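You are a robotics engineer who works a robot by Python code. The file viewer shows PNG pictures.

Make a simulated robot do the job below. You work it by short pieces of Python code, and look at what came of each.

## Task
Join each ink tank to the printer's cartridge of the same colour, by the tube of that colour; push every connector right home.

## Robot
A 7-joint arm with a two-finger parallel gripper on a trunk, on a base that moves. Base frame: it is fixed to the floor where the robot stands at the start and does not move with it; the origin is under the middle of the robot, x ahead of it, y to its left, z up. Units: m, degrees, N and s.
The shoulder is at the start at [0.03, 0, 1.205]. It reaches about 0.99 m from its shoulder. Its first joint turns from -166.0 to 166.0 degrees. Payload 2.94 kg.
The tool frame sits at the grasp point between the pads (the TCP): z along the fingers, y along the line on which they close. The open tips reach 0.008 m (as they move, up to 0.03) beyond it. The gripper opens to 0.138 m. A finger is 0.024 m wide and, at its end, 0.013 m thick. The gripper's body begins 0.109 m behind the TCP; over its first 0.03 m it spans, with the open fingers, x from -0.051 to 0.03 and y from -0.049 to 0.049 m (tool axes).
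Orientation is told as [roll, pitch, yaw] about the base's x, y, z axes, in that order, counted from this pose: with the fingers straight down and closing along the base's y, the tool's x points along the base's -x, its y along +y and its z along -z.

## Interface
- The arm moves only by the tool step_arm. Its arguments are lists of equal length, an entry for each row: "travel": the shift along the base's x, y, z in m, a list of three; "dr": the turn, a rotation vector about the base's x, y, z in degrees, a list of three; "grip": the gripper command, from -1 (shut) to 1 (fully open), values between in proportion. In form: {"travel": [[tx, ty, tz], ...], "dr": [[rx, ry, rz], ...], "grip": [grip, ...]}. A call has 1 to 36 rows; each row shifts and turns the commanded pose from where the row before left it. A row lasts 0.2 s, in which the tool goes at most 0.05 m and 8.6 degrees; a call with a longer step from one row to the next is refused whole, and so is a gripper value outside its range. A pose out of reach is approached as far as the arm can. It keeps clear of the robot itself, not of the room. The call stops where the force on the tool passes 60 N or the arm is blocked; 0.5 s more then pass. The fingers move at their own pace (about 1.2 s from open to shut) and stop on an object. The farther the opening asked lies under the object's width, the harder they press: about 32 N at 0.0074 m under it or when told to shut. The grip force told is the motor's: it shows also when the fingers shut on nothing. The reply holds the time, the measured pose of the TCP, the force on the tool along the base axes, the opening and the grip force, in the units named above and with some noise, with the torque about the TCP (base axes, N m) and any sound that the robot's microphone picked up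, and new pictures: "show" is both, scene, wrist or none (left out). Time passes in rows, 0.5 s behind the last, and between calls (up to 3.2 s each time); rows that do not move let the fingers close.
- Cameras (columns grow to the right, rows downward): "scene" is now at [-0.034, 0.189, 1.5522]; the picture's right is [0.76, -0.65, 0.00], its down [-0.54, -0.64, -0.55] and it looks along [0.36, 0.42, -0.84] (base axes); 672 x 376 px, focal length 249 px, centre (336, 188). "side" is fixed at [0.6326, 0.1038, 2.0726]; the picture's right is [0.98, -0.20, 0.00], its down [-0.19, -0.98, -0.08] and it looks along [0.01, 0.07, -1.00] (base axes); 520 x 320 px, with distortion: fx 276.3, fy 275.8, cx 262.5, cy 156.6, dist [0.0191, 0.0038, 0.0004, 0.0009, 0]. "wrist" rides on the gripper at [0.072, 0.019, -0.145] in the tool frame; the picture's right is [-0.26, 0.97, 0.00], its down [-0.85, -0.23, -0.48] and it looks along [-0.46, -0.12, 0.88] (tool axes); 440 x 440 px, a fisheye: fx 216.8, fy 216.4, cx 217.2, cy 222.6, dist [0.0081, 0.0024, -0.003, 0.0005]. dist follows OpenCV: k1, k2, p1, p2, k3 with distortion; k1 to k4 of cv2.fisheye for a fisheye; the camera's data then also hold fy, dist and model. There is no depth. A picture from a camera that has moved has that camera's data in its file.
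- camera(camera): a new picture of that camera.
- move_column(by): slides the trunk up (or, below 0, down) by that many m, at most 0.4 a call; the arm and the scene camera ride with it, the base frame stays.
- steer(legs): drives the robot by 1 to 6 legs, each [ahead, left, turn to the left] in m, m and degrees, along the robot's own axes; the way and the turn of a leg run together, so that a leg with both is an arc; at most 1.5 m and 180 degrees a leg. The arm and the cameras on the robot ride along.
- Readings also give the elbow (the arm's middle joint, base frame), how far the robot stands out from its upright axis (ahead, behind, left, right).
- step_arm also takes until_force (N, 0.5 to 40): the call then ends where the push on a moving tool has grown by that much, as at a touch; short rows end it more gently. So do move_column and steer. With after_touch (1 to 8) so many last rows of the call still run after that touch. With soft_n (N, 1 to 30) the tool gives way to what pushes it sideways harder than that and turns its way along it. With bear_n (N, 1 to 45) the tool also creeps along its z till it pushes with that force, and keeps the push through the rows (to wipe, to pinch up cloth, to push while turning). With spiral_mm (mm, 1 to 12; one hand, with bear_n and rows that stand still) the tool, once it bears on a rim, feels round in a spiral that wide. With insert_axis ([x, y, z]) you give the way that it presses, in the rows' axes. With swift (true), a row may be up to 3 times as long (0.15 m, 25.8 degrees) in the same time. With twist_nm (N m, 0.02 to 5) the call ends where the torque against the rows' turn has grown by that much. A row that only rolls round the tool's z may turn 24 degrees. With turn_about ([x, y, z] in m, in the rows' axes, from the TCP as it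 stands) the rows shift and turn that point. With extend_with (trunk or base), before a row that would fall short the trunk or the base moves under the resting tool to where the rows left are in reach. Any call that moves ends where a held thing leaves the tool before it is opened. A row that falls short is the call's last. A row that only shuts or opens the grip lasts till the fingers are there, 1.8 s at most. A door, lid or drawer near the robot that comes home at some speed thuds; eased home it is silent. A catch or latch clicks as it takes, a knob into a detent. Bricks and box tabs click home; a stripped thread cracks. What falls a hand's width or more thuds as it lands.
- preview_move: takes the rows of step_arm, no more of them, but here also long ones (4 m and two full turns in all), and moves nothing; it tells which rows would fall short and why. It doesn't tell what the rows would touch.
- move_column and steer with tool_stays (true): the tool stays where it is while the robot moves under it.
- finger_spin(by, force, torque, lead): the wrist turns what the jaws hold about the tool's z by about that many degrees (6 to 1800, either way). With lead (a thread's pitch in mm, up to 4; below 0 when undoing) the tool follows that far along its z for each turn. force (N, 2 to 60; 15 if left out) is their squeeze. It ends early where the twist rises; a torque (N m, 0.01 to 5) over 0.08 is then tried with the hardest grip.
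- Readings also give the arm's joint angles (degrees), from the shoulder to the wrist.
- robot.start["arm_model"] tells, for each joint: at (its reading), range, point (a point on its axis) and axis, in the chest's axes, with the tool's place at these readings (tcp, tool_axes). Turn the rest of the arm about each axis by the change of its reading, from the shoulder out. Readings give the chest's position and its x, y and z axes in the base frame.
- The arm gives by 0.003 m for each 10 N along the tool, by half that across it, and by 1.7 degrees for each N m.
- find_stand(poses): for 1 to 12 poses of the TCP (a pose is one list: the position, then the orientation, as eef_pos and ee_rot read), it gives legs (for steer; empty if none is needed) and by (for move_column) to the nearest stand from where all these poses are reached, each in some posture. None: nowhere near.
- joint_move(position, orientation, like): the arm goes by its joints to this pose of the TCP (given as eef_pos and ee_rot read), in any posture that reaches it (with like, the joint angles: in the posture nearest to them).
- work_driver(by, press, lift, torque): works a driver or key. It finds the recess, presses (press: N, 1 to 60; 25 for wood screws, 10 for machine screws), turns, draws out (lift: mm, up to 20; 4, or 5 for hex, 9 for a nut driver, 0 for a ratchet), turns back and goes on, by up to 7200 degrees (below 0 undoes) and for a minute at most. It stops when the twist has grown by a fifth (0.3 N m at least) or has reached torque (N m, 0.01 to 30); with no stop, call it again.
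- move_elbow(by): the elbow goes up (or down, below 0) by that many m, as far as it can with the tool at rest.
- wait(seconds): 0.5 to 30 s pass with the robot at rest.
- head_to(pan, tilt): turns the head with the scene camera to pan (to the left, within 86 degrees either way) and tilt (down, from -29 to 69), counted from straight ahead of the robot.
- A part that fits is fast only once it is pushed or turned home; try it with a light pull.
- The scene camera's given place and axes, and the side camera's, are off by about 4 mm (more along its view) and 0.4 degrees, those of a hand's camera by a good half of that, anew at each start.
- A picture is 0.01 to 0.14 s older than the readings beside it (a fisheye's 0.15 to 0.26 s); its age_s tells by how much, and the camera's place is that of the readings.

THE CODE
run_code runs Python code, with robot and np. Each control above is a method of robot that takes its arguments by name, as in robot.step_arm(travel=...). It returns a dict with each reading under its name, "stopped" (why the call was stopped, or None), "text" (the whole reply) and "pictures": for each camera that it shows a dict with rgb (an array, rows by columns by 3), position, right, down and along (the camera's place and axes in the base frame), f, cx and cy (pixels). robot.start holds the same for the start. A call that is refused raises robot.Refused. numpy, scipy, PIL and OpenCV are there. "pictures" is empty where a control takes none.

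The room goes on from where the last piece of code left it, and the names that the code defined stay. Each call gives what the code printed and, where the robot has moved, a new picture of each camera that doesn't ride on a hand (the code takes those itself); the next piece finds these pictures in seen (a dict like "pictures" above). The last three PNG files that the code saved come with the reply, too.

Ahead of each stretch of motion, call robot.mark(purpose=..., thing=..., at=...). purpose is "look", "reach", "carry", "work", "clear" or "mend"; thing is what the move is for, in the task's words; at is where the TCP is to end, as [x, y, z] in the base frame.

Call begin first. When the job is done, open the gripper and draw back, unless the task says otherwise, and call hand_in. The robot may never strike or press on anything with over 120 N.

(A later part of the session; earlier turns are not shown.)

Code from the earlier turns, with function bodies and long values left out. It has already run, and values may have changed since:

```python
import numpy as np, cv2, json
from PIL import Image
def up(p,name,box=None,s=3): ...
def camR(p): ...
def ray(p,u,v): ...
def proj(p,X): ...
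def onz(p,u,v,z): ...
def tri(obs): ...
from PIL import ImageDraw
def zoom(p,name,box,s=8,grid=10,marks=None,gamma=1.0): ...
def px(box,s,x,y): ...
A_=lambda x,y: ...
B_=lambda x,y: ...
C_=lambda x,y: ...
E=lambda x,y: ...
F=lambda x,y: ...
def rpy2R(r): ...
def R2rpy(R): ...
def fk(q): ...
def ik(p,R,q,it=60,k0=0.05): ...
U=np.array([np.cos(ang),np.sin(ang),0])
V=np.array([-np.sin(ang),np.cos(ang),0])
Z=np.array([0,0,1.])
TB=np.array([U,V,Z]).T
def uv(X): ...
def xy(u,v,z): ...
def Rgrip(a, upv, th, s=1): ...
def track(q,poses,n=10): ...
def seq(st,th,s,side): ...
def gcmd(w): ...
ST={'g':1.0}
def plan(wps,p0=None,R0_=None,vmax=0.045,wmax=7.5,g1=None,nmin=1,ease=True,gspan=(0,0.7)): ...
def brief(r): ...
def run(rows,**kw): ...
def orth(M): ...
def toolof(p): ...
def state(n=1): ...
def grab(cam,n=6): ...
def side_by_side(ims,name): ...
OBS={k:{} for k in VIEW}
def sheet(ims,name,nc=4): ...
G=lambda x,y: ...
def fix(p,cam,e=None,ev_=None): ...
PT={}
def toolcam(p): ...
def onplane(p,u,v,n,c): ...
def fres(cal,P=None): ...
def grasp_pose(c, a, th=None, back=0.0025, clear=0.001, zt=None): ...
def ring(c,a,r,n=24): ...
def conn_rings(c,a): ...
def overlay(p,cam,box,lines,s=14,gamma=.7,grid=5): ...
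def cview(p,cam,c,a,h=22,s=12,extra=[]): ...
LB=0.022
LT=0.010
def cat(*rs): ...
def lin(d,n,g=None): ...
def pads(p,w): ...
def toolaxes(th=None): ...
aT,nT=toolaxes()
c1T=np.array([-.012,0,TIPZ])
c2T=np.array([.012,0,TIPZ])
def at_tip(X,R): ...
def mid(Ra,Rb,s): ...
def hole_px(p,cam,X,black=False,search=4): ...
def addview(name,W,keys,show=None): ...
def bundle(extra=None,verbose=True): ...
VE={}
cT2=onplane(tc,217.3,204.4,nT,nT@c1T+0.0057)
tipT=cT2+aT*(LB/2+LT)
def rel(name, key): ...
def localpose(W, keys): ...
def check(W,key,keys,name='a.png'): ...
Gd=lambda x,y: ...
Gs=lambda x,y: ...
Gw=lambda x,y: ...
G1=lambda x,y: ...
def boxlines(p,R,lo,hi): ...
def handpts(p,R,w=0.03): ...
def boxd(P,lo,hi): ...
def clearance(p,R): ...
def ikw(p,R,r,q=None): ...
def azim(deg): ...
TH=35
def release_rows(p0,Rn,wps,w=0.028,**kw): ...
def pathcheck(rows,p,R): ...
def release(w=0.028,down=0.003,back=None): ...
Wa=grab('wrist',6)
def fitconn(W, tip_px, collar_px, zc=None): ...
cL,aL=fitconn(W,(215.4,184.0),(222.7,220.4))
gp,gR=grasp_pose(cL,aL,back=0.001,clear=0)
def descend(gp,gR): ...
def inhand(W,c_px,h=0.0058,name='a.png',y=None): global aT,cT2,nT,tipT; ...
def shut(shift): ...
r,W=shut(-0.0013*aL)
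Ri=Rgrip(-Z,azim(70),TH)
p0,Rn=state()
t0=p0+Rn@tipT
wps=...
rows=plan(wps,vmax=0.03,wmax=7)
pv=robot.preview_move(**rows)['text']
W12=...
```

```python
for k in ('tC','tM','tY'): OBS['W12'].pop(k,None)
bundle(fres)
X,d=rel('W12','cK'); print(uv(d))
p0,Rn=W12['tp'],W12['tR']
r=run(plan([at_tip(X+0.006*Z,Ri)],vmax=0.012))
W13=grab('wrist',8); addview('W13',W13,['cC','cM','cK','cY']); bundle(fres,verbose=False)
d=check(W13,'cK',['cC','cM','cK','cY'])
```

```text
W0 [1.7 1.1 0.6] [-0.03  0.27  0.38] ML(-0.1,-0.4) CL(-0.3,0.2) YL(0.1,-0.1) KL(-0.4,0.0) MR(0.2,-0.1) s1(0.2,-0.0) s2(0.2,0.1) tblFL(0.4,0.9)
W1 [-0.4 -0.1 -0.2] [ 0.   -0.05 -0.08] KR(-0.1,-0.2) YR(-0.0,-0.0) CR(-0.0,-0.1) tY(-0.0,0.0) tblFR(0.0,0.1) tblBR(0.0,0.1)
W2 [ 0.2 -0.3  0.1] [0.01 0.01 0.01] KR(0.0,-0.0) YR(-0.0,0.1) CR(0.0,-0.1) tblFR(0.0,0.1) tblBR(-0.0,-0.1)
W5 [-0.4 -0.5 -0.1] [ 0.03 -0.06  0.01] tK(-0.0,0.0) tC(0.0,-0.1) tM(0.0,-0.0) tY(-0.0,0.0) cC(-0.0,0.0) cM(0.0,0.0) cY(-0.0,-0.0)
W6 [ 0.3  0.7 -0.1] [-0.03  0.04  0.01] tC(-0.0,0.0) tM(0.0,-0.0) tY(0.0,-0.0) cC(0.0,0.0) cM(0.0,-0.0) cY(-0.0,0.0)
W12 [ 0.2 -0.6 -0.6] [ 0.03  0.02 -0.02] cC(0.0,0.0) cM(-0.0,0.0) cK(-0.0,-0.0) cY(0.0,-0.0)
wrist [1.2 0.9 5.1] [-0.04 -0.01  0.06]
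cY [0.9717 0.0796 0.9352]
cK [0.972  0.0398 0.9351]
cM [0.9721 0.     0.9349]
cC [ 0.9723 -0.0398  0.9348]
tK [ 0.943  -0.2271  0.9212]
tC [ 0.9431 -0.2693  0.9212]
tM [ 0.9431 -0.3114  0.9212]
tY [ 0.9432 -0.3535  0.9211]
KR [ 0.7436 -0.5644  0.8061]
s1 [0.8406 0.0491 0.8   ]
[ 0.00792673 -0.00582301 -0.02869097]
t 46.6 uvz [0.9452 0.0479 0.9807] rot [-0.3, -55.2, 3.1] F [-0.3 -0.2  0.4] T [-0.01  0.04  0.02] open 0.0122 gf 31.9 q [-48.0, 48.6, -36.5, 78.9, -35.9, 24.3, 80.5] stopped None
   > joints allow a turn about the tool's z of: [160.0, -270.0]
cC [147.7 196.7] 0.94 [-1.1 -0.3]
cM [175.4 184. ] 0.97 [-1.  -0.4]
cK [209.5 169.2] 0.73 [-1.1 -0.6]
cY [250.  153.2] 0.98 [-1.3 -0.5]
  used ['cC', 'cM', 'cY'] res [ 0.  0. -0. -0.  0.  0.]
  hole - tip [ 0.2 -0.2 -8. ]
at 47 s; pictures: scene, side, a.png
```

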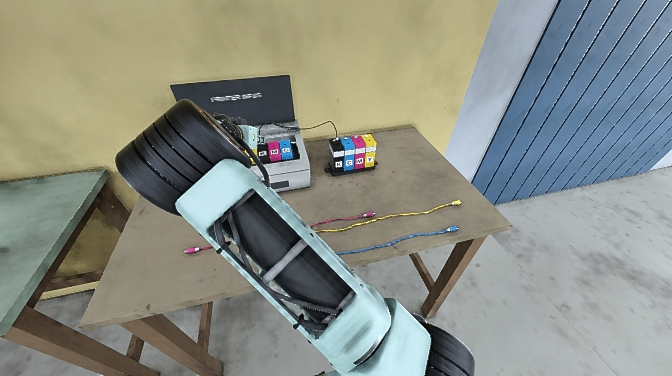

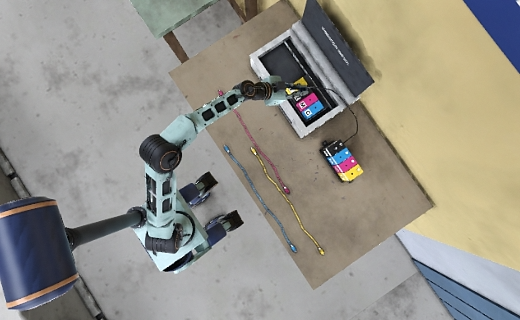

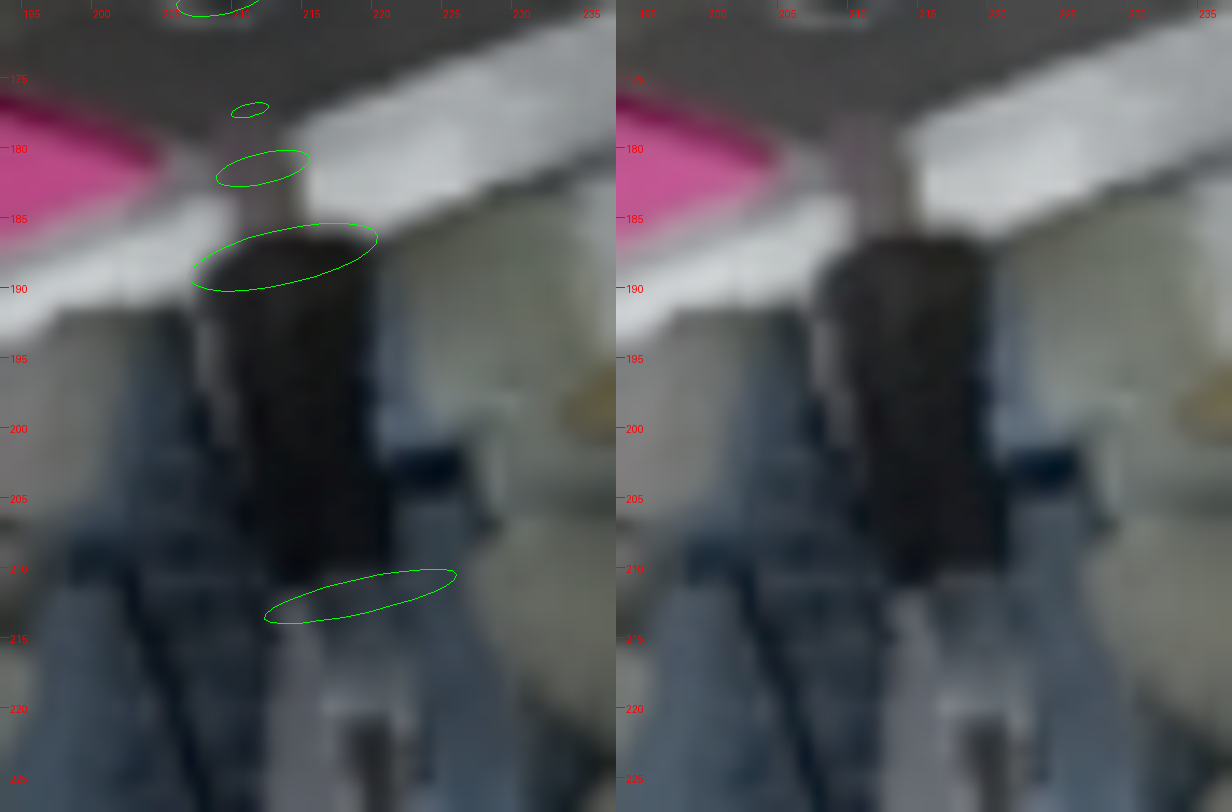

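```python
def enter(d,key,bias=0.0003,fl=8):
    p0,Rn=state(); h=Rn[:,2].copy(); h[2]=0; h/=np.linalg.norm(h)
    robot.mark(purpose='work',thing='push the connector home in '+NAME[key],at=at_tip(PT[key]-0.0085*Z,Rn)[0].round(4).tolist())
    dz=d[2]+0.002
    rows=cat(lin(np.array([d[0],d[1],dz])-bias*h,max(1,int(np.ceil(-dz/0.003)))),lin([0,0,-0.015],10))
    r=run(rows,until_force=fl); return r,grab('wrist',8)
NAME={a+b:'the '+n+' '+m for a,m in(('t','tank'),('c','cartridge')) for b,n in zip('KCMY',('black','cyan','magenta','yellow'))}
r,W=enter(d,'cK'); d=check(W,'cK',['cC','cM','cY'])
```

```text
t 49.5 uvz [0.9456 0.049  0.9681] rot [-0.1, -55.5, 2.9] F [ 0.5 -0.2  2.5] T [-0.03 -0.09 -0.02] open 0.0122 gf 31.7 q [-49.0, 50.2, -37.9, 79.5, -36.2, 22.8, 82.3] stopped stopped in row 12: the force on the tool changed by as much as was asked; the commanded pose now lies on the row's line, as far along as the tool got
   > joints allow a turn about the tool's z of: [160.0, -270.0]
   > stopped in row 12: the force on the tool changed by as much as was asked; the commanded pose now lies on the row's line, as far along as the tool got
  used ['cC', 'cM', 'cY'] res [ 0.3 -0.2 -0.3  0.2 -0.  -0. ]
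  hole - tip [-0.7  0.6  5.6]
at 49 s; pictures: scene, side, a.png
```

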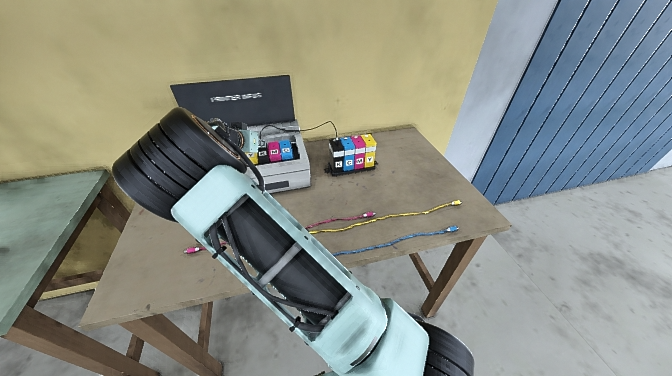

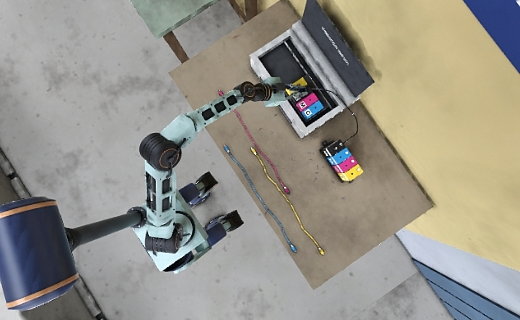

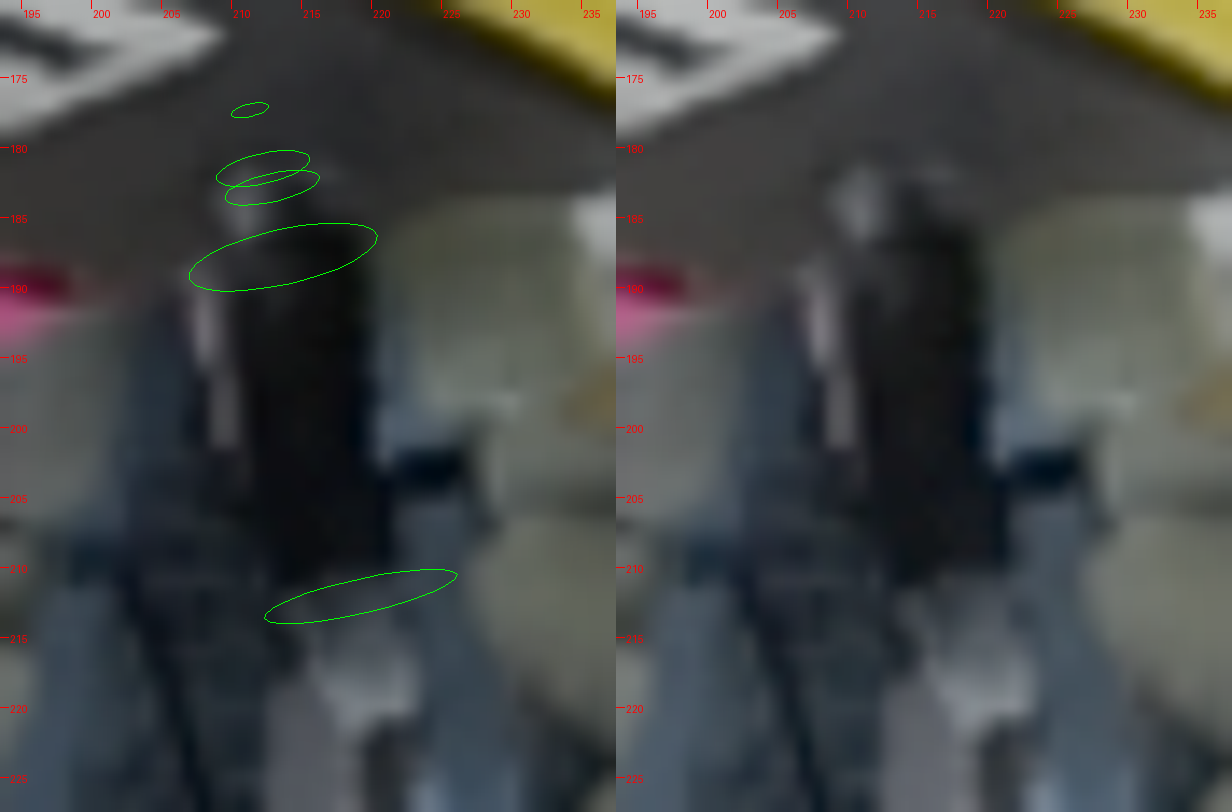

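```python
def press(dz=0.015):
    r=run(cat(lin([0,0,-dz],6),lin([0,0,0],2)),until_force=26); return r,grab('wrist',8)
r,W=press(); d=check(W,'cK',['cC','cM','cY'])
```

```text
t 51.2 uvz [0.9455 0.0485 0.9626] rot [0.2, -56.3, 2.8] F [ 0.6  0.2 16.1] T [-0.14 -0.32 -0.01] open 0.0122 gf 31.8 q [-49.9, 51.5, -39.4, 80.0, -36.4, 21.4, 84.1] stopped None
   > mean force: [-0.79, -0.21, 15.59]
   > joints allow a turn about the tool's z of: [160.0, -270.0]
   > heard: snap
  used ['cM', 'cY'] res [-0.  0. -0. -0.]
  hole - tip [-0.6  0.4 10.3]
at 51 s; pictures: scene, side, a.png
```

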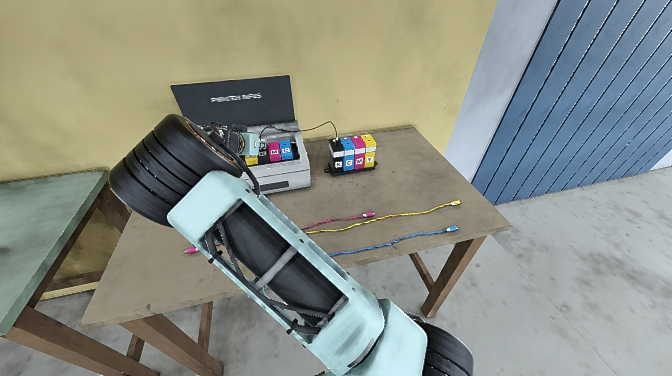

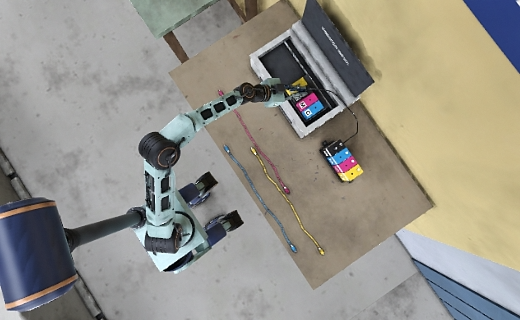

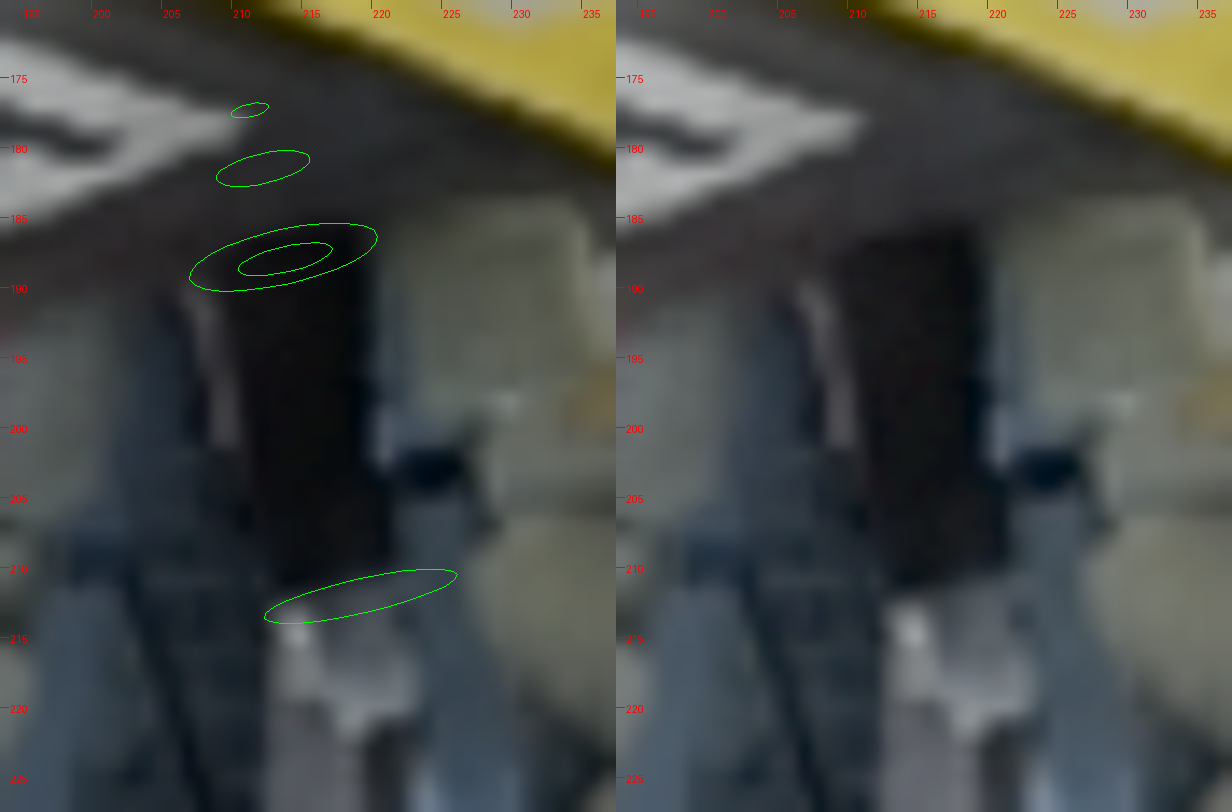

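```python
def meanF(r):
    for l in r['text'].split('\n'):
        if l.startswith('mean force'): return np.array(json.loads(l.split(':')[1]))
    return np.array(r['contact_force'])
def pull(r,k=0.00072,fp=4.0):
    Fz=meanF(r)[2]
    robot.mark(purpose='work',thing='light pull to check the connector',at=r['eef_pos'])
    r=run(cat(lin([0,0,Fz*k],3),lin([0,0,fp*k],1),lin([0,0,0],2))); return r,grab('wrist',8)
r,W=pull(r); d=check(W,'cK',['cM','cY'])
f=fix(Wa,'wrist'); Xa=localpose(Wa,['tM','tY','cC','cM'])(PT['tK'])
f12=fix(W12,'wrist',None,VE['W12'])
sheet([cview(Wa,f,Xa+Z*LB/2,-Z,h=22,s=14),cview(W12,f12,PT['tK']+Z*LB/2,-Z,h=22,s=14)],'b.png')
```

```text
t 52.5 uvz [0.9449 0.0483 0.9628] rot [-0.2, -54.8, 3.1] F [ 0.2 -0.4 -6.9] T [0.04 0.1  0.  ] open 0.0122 gf 31.0 q [-48.3, 50.1, -37.0, 79.2, -35.5, 23.1, 81.4] stopped None
   > mean force: [0.02, 0.34, -4.04]
   > joints allow a turn about the tool's z of: [160.0, -270.0]
  used ['cM', 'cY'] res [-0.   0.   0.  -0.1]
  hole - tip [ 0.7 -0.  10. ]
  used ['tM', 'tY', 'cC', 'cM'] res [-0. -0.  0. -0. -0. -0. -0.  0.]
at 53 s; pictures: scene, side, a.png, b.png
```

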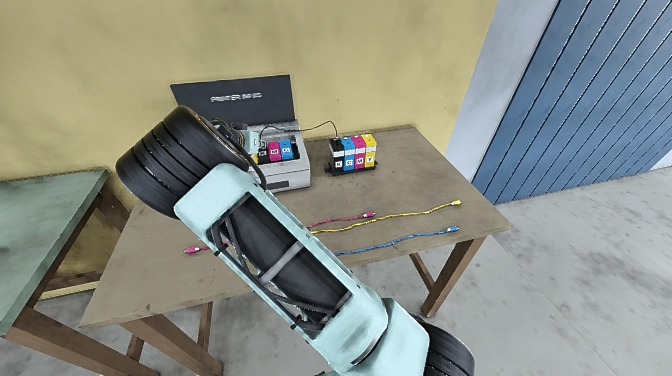

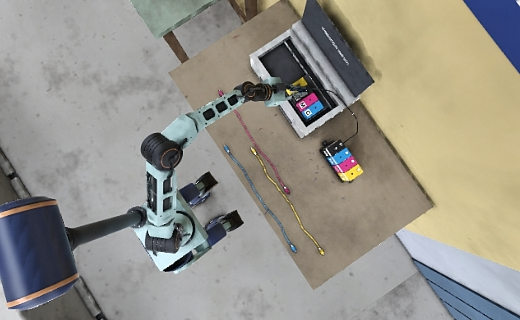

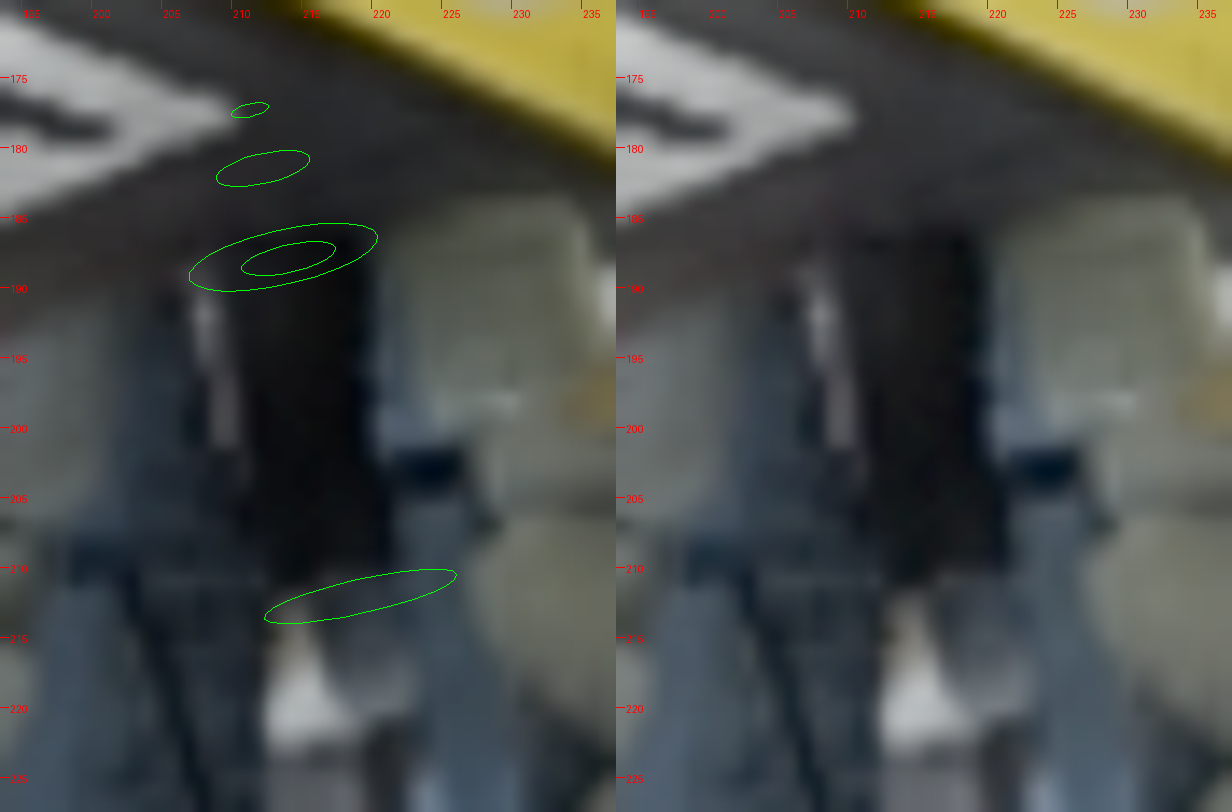

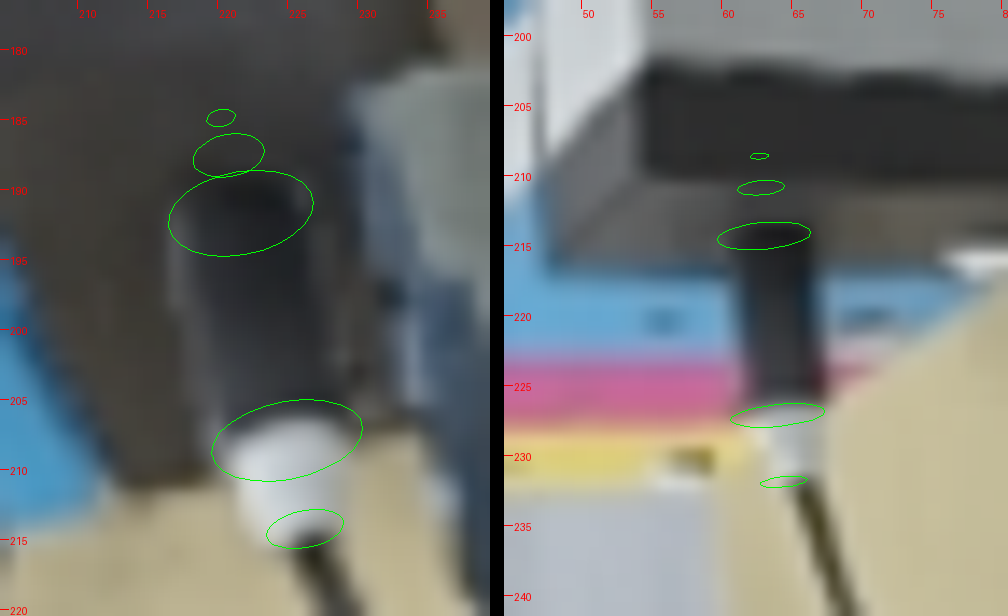

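```python
def topview(p,cam,u0,u1,v0,v1,z=0.803,res=0.0005,marks=(),gamma=.8):
    us=np.arange(u1,u0,-res); vs=np.arange(v1,v0,-res); UU,VV=np.meshgrid(us,vs,indexing='ij')
    X=np.stack([UU,VV,np.full_like(UU,z)],-1).reshape(-1,3)@TB.T
    q=proj(cam,X).reshape(len(us),len(vs),2).astype(np.float32)
    im=cv2.remap(p['rgb'],q[...,0],q[...,1],cv2.INTER_CUBIC); im=Image.fromarray((255*(im/255.)**gamma).astype(np.uint8)); d=ImageDraw.Draw(im)
    st=0.02 if res<0.0006 else 0.05
    for u in np.arange(np.ceil(u0/st)*st,u1,st): y=(u1-u)/res; d.line([(0,y),(8,y)],fill=(255,0,0)); d.text((10,y-5),'%.2f'%u,fill=(255,0,0))
    for v in np.arange(np.ceil(v0/st)*st,v1,st): x=(v1-v)/res; d.line([(x,0),(x,8)],fill=(255,0,0)); d.text((x-12,10),'%.2f'%v,fill=(255,0,0))
    for m in marks:
        m=uv(m); x=(v1-m[1])/res; y=(u1-m[0])/res; d.line([(x-5,y),(x+5,y)],fill=(0,255,0)); d.line([(x,y-5),(x,y+5)],fill=(0,255,0))
    return im
S3=grab('scene',8); D3=grab('side',8)
sheet([topview(S3,fix(S3,'scene'),.62,.74,-.36,-.16,res=.0003,marks=[PT['MR']]),topview(D3,fix(D3,'side'),.62,.74,-.36,-.16,res=.0003,marks=[PT['MR']])],'a.png')
zoom(D3,'b.png',(270,60,380,190),8)
```

```text
at 53 s; pictures: a.png, b.png
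```

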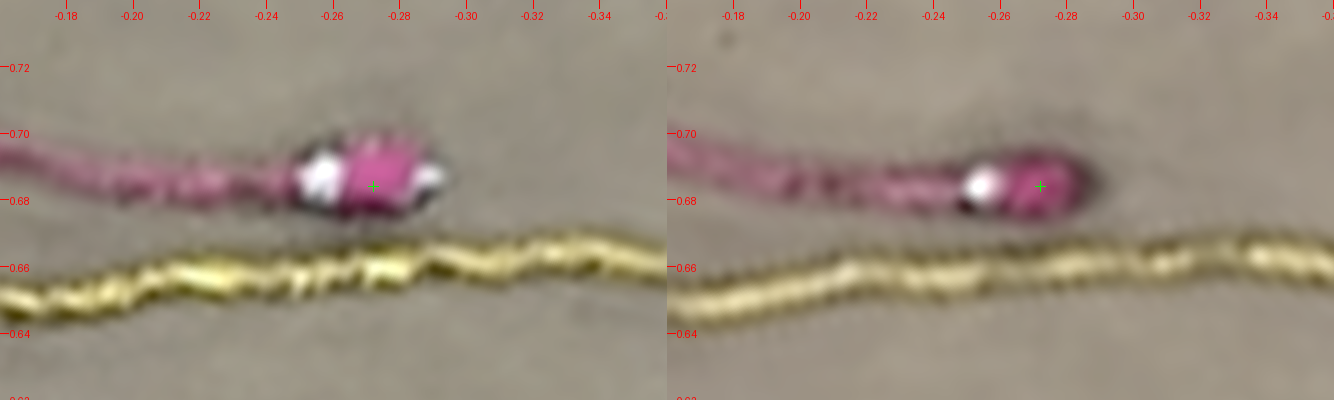

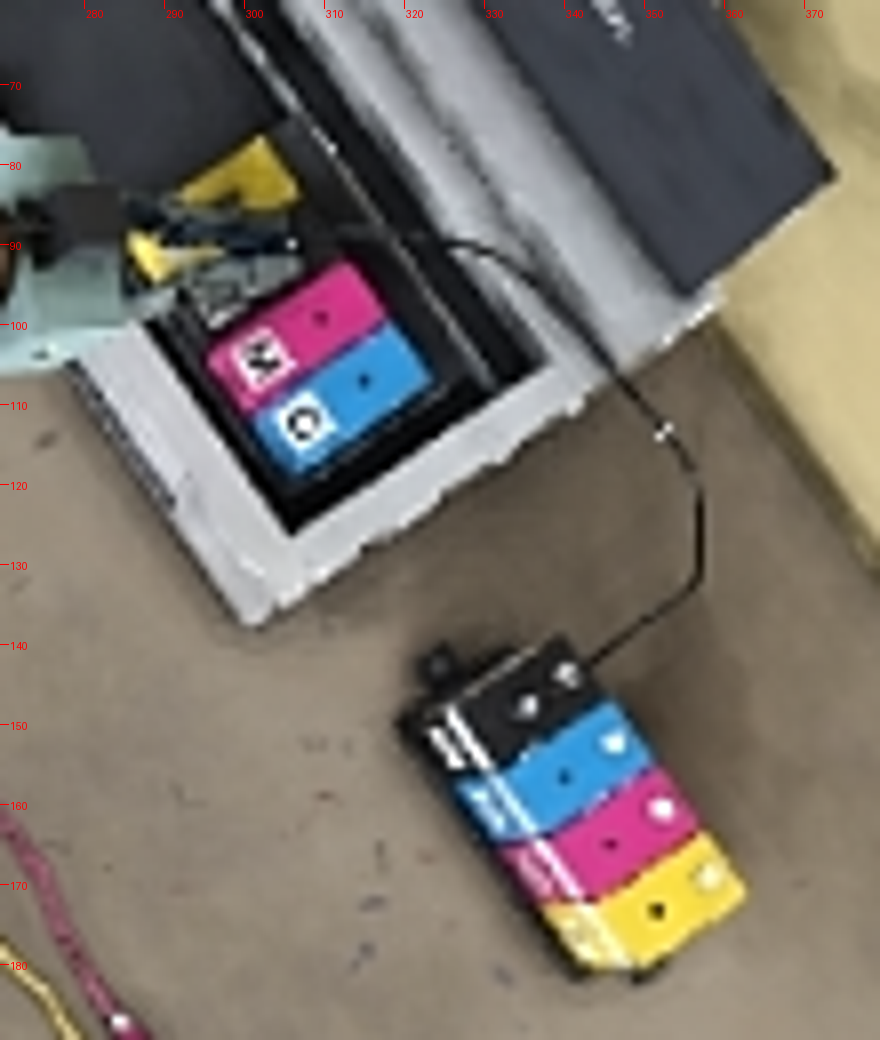

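```python
r=release(w=0.024)
Wb=grab('wrist',6); Xb=localpose(Wb,['cC','cM','cY'])(PT['cK']); cview(Wb,fix(Wb,'wrist'),Xb+Z*LB/2,-Z,h=26,s=12).save('b.png')
TH=50; cC_=PT['MR'].copy(); aC=-V
def reach(c,a,thing,via=(),off=0.0,w=None,hh=0.035,back=0.002):
    gp,gR=grasp_pose(c,a,back=back,clear=0); gp=gp+off*gR[:,1]
    appr=(-gR[:,2]+2*Z); appr/=np.linalg.norm(appr)
    p0,Rn=state()
    rows=plan([(p,mid(Rn,gR,s)) for p,s in via]+[(gp+hh*appr,gR)],vmax=0.04,wmax=7.5,g1=None if w is None else gcmd(w))
    pv=robot.preview_move(**rows)['text']; pc=pathcheck(rows,p0,Rn); print(len(rows['grip']),pc,clearance(gp,gR),pv)
    assert 'every row' in pv and min(pc.values())>0.008
    robot.mark(purpose='reach',thing=thing,at=gp.round(4).tolist())
    r=run(rows); W=grab('wrist',8); f=fix(W,'wrist'); up(W,'c.png',None,2)
    cview(W,f,c,a,h=30,s=14).save('a.png'); return r,W
r,W=reach(cC_,aC,'magenta tube, tank-end connector',via=[(xy(0.78,-0.03,0.97),0.4)])
```

```text
t 54.2 uvz [0.9041 0.0643 0.9927] rot [-0.1, -55.2, 3.0] F [0.4 0.5 0. ] T [-0.03  0.   -0.02] open 0.0235 gf 0.0 q [-56.3, 44.7, -41.3, 86.6, -37.1, 24.1, 84.1] stopped None
   > joints allow a turn about the tool's z of: [160.0, -270.0]
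  used ['cC', 'cM', 'cY'] res [-0.  -0.   0.2  0.  -0.1 -0. ]
21 {'printer': 0.062, 'cart': 0.047, 'tank': 0.157, 'tkconn': 0.193, 'lid': 0.178} {'printer': np.float64(0.139), 'cart': np.float64(0.185), 'tank': np.float64(0.173), 'tkconn': np.float64(0.205), 'lid': np.float64(0.366)} every row is in reach
t 58.7 uvz [ 0.6814 -0.2399  0.8613] rot [0.0, 50.3, 112.6] F [ 0.5  0.4 -0.1] T [-0.   -0.01 -0.03] open 0.0235 gf 0.0 q [-21.6, 41.1, -11.9, 105.6, -49.6, 59.2, -41.5] stopped None
   > joints allow a turn about the tool's z of: [300.0, -140.0]
at 59 s; pictures: scene, side, b.png, c.png, a.png
```

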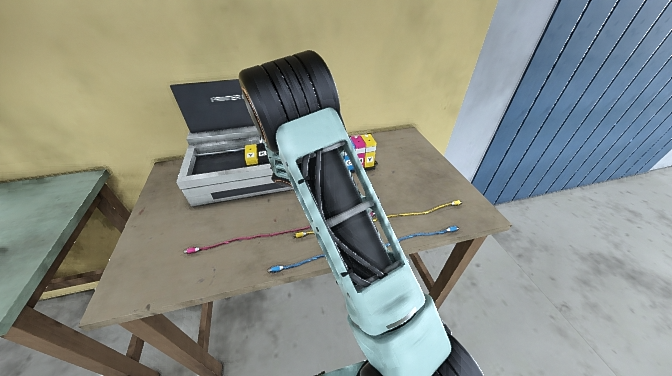

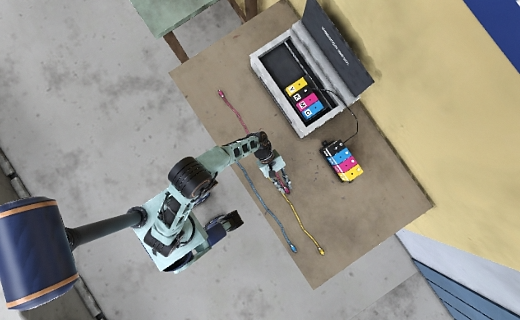

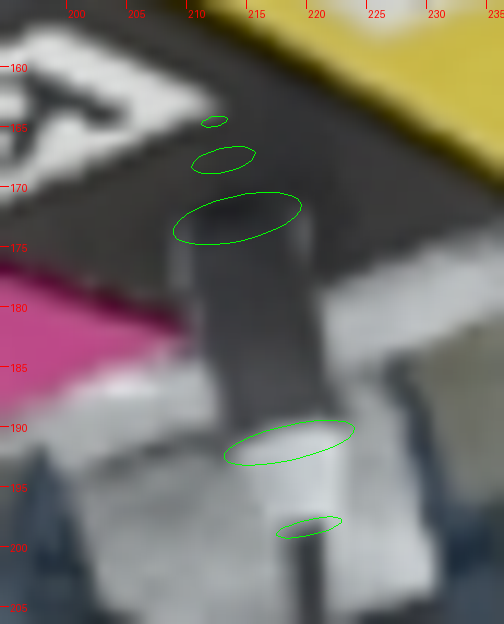

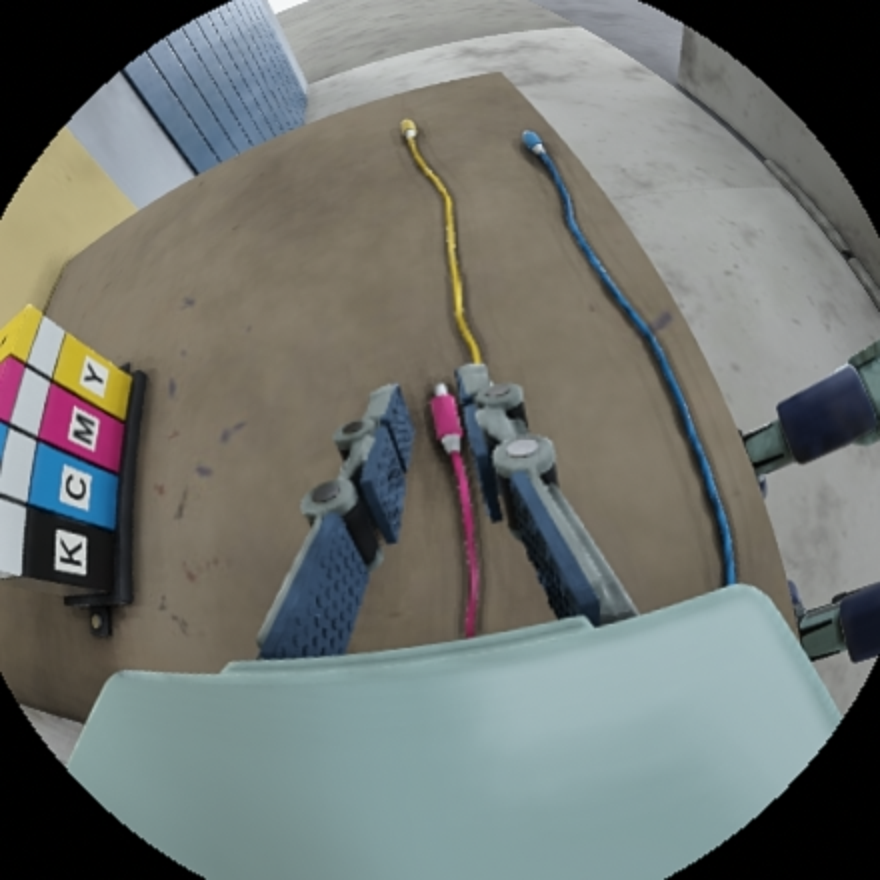

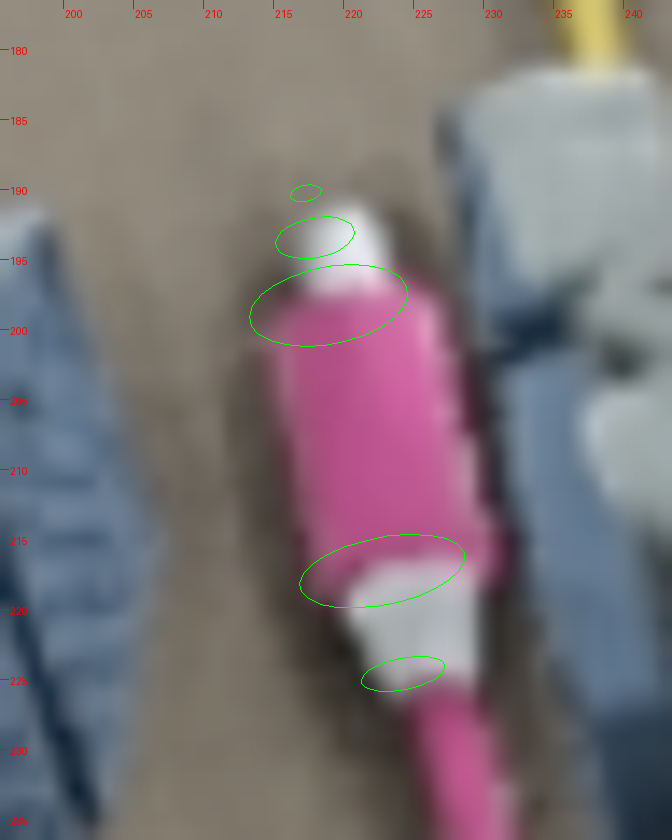

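```python
f=fix(W,'wrist')
cC_,aC=fitconn(W,(219.4,191.9),(226.5,226.0))
print('yellow tube',uv(onz(f,238,180,0.8025)),uv(onz(f,233.5,167,0.8025)))
cview(W,f,cC_,aC,h=30,s=14).save('b.png')
gp,gR=grasp_pose(cC_,aC,back=0.002,clear=0); gp=gp+0.002*U
ST['g']=gcmd(0.020)
r,W=descend(gp,gR)
inhand(W,proj(fix(W,'wrist'),cC_))
```

```text
length 0.0394 azim -179.9 centre [ 0.6821 -0.2699  0.8062]
yellow tube [ 0.65989434 -0.30170356  0.8025    ] [ 0.66099186 -0.32017177  0.8025    ]
t 61.5 uvz [ 0.6824 -0.2488  0.8282] rot [0.0, 49.8, 112.9] F [ 0.8 -0.2  0.1] T [-0.02  0.04  0.04] open 0.0196 gf 0.1 q [-20.9, 44.8, -12.4, 105.9, -51.2, 55.2, -38.8] stopped stopped in row 12: the force on the tool changed by as much as was asked; the commanded pose now lies on the row's line, as far along as the tool got
   > joints allow a turn about the tool's z of: [300.0, -140.0]
   > stopped in row 12: the force on the tool changed by as much as was asked; the commanded pose now lies on the row's line, as far along as the tool got
tcp [ 0.6827 -0.2492  0.8289] aim [ 0.684  -0.2482  0.8288]
centre [-0.004   0.0007  0.0305] face beyond c2 (mm) 1.2
at 62 s; pictures: scene, side, b.png, a.png
```

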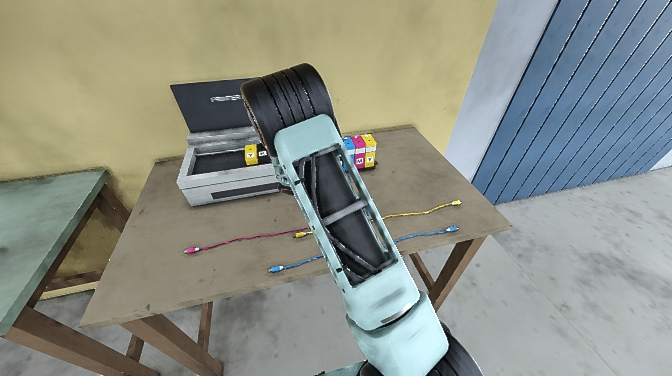

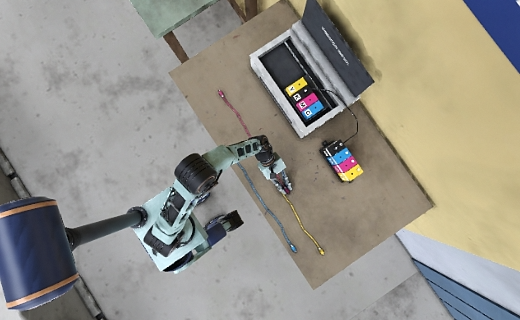

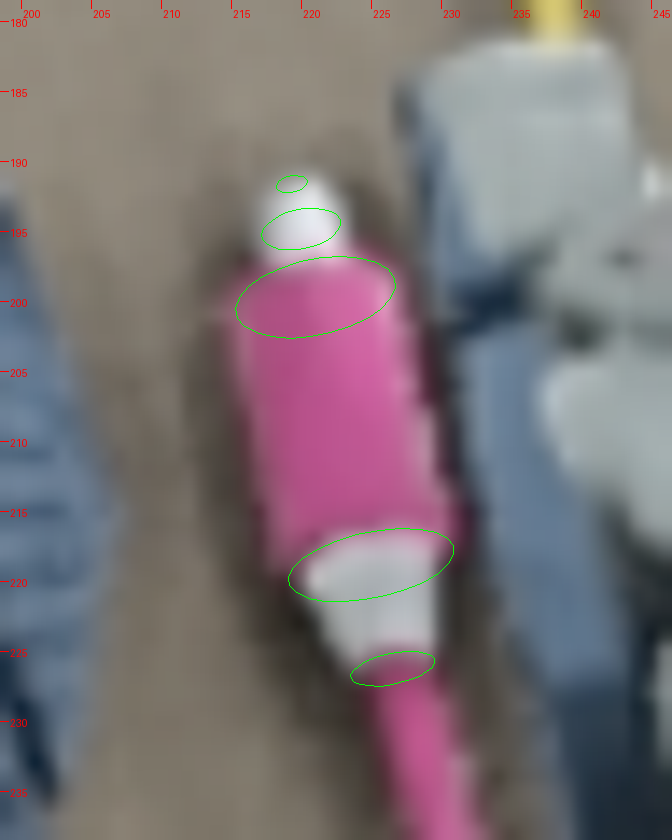

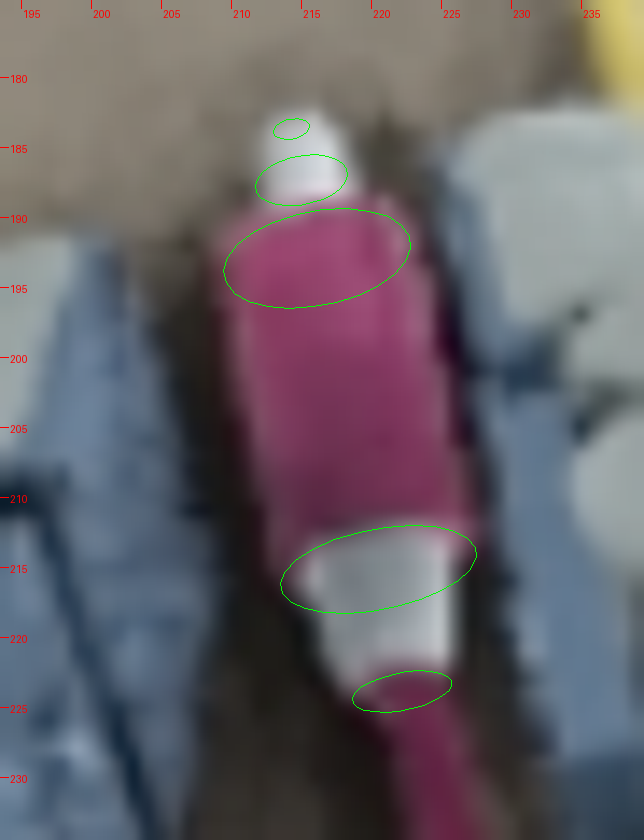

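```python
r,W=shut(np.zeros(3))
inhand(W,(217.4,202.4),y=0.0001)
```

```text
t 62.3 uvz [ 0.6829 -0.2485  0.8279] rot [0.0, 49.8, 113.0] F [ 0.9 -0.4 -0.2] T [ 0.03 -0.07  0.01] open 0.012 gf 31.7 q [-20.8, 44.9, -12.4, 105.8, -51.1, 55.3, -38.9] stopped None
   > mean force: [-0.07, 0.16, 0.01]
   > joints allow a turn about the tool's z of: [300.0, -140.0]
centre [-0.0029  0.0001  0.0318] face beyond c2 (mm) 2.7
at 62 s; pictures: scene, side, a.png
```

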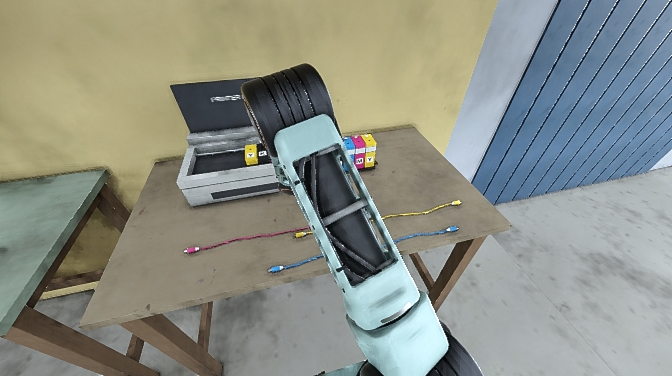

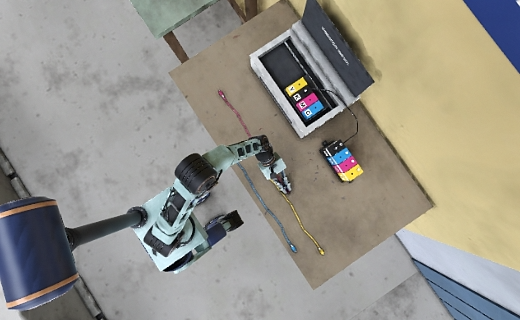

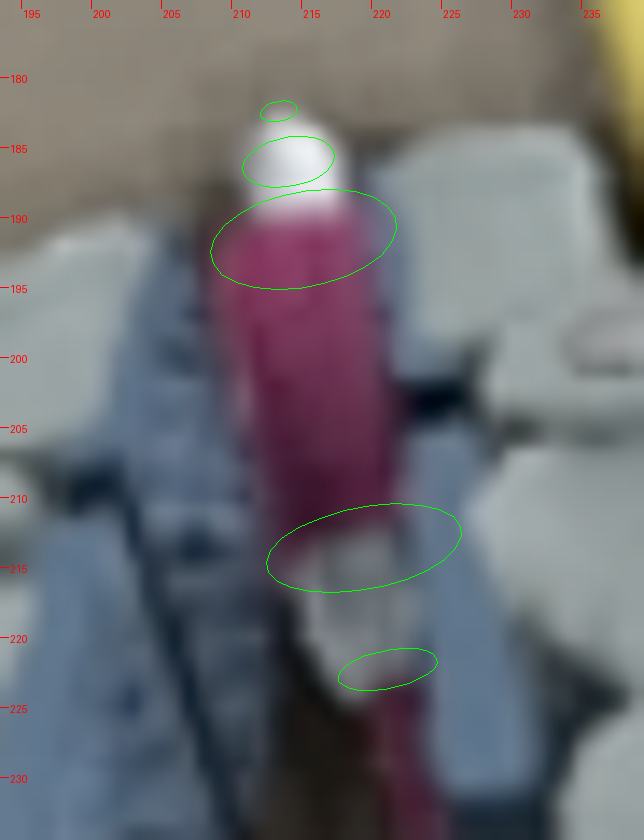

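```python
inhand(W,(217.8,203.5),y=0.0002)
def carry(key,via,az=90,h=0.010):
    global Ri
    Ri=Rgrip(-Z,azim(az),TH); p0,Rn=state(); t0=p0+Rn@tipT
    wps=[at_tip(t0+p if rel_ else p,mid(Rn,Ri,s)) for p,s,rel_ in via]+[at_tip(PT[key]+(h+0.022)*Z+0.006*azim(az),Ri),at_tip(PT[key]+h*Z,Ri)]
    rows=plan(wps,vmax=0.032,wmax=7); pc=pathcheck(rows,p0,Rn)
    pv=robot.preview_move(**rows)['text']; print(len(rows['grip']),pc,pv)
    assert 'every row' in pv and min(pc['printer'],pc['cart'],pc['tank'],pc['lid'])>0.008
    robot.mark(purpose='carry',thing=NAME[key].split()[1]+' tube connector to '+NAME[key],at=wps[-1][0].round(4).tolist())
    r=run(rows); W=grab('wrist',8); up(W,'b.png',None,2.2); return r,W
def check(W,key,keys,name='a.png'):
    X=localpose(W,keys)(PT[key]); d=X-(W['tp']+W['tR']@tipT); print('  hole - tip',(uv(d)*1e3).round(1))
    f=fix(W,'wrist'); cw=W['tp']+W['tR']@cT2; bx=(194,164,238,230)
    sheet([overlay(W,f,bx,conn_rings(cw,W['tR']@aT)+[ring(X,Z,0.003)],s=13),zoom(W,None,bx,13,grid=5,gamma=.6)],name)
    return d
r,W=carry('tM',[(-0.04*V+0.05*Z+0.006*U,0.08,True),(xy(0.79,-0.385,0.955),0.6,False)])
d=check(W,'tM',['tC','tM','tY','cC'])
```

```text
centre [-0.0037  0.0002  0.0309] face beyond c2 (mm) 1.6
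21 {'printer': 0.135, 'cart': 0.185, 'tank': 0.041, 'tkconn': 0.01, 'lid': 0.23} every row is in reach
t 66.9 uvz [ 0.9188 -0.3115  0.9719] rot [0.1, -39.8, 22.1] F [ 0.3 -0.5 -0.3] T [-0.02  0.02  0.05] open 0.012 gf 31.8 q [20.4, 36.1, 2.9, 83.7, 24.4, 23.7, -36.8] stopped None
   > joints allow a turn about the tool's z of: [230.0, -190.0]
  used ['tC', 'tM', 'tY', 'cC'] res [-0.  -0.  -0.   0.   0.1 -0.1 -0.   0. ]
  hole - tip [ 0.3 -0.9 -9. ]
at 67 s; pictures: scene, side, b.png, a.png
```

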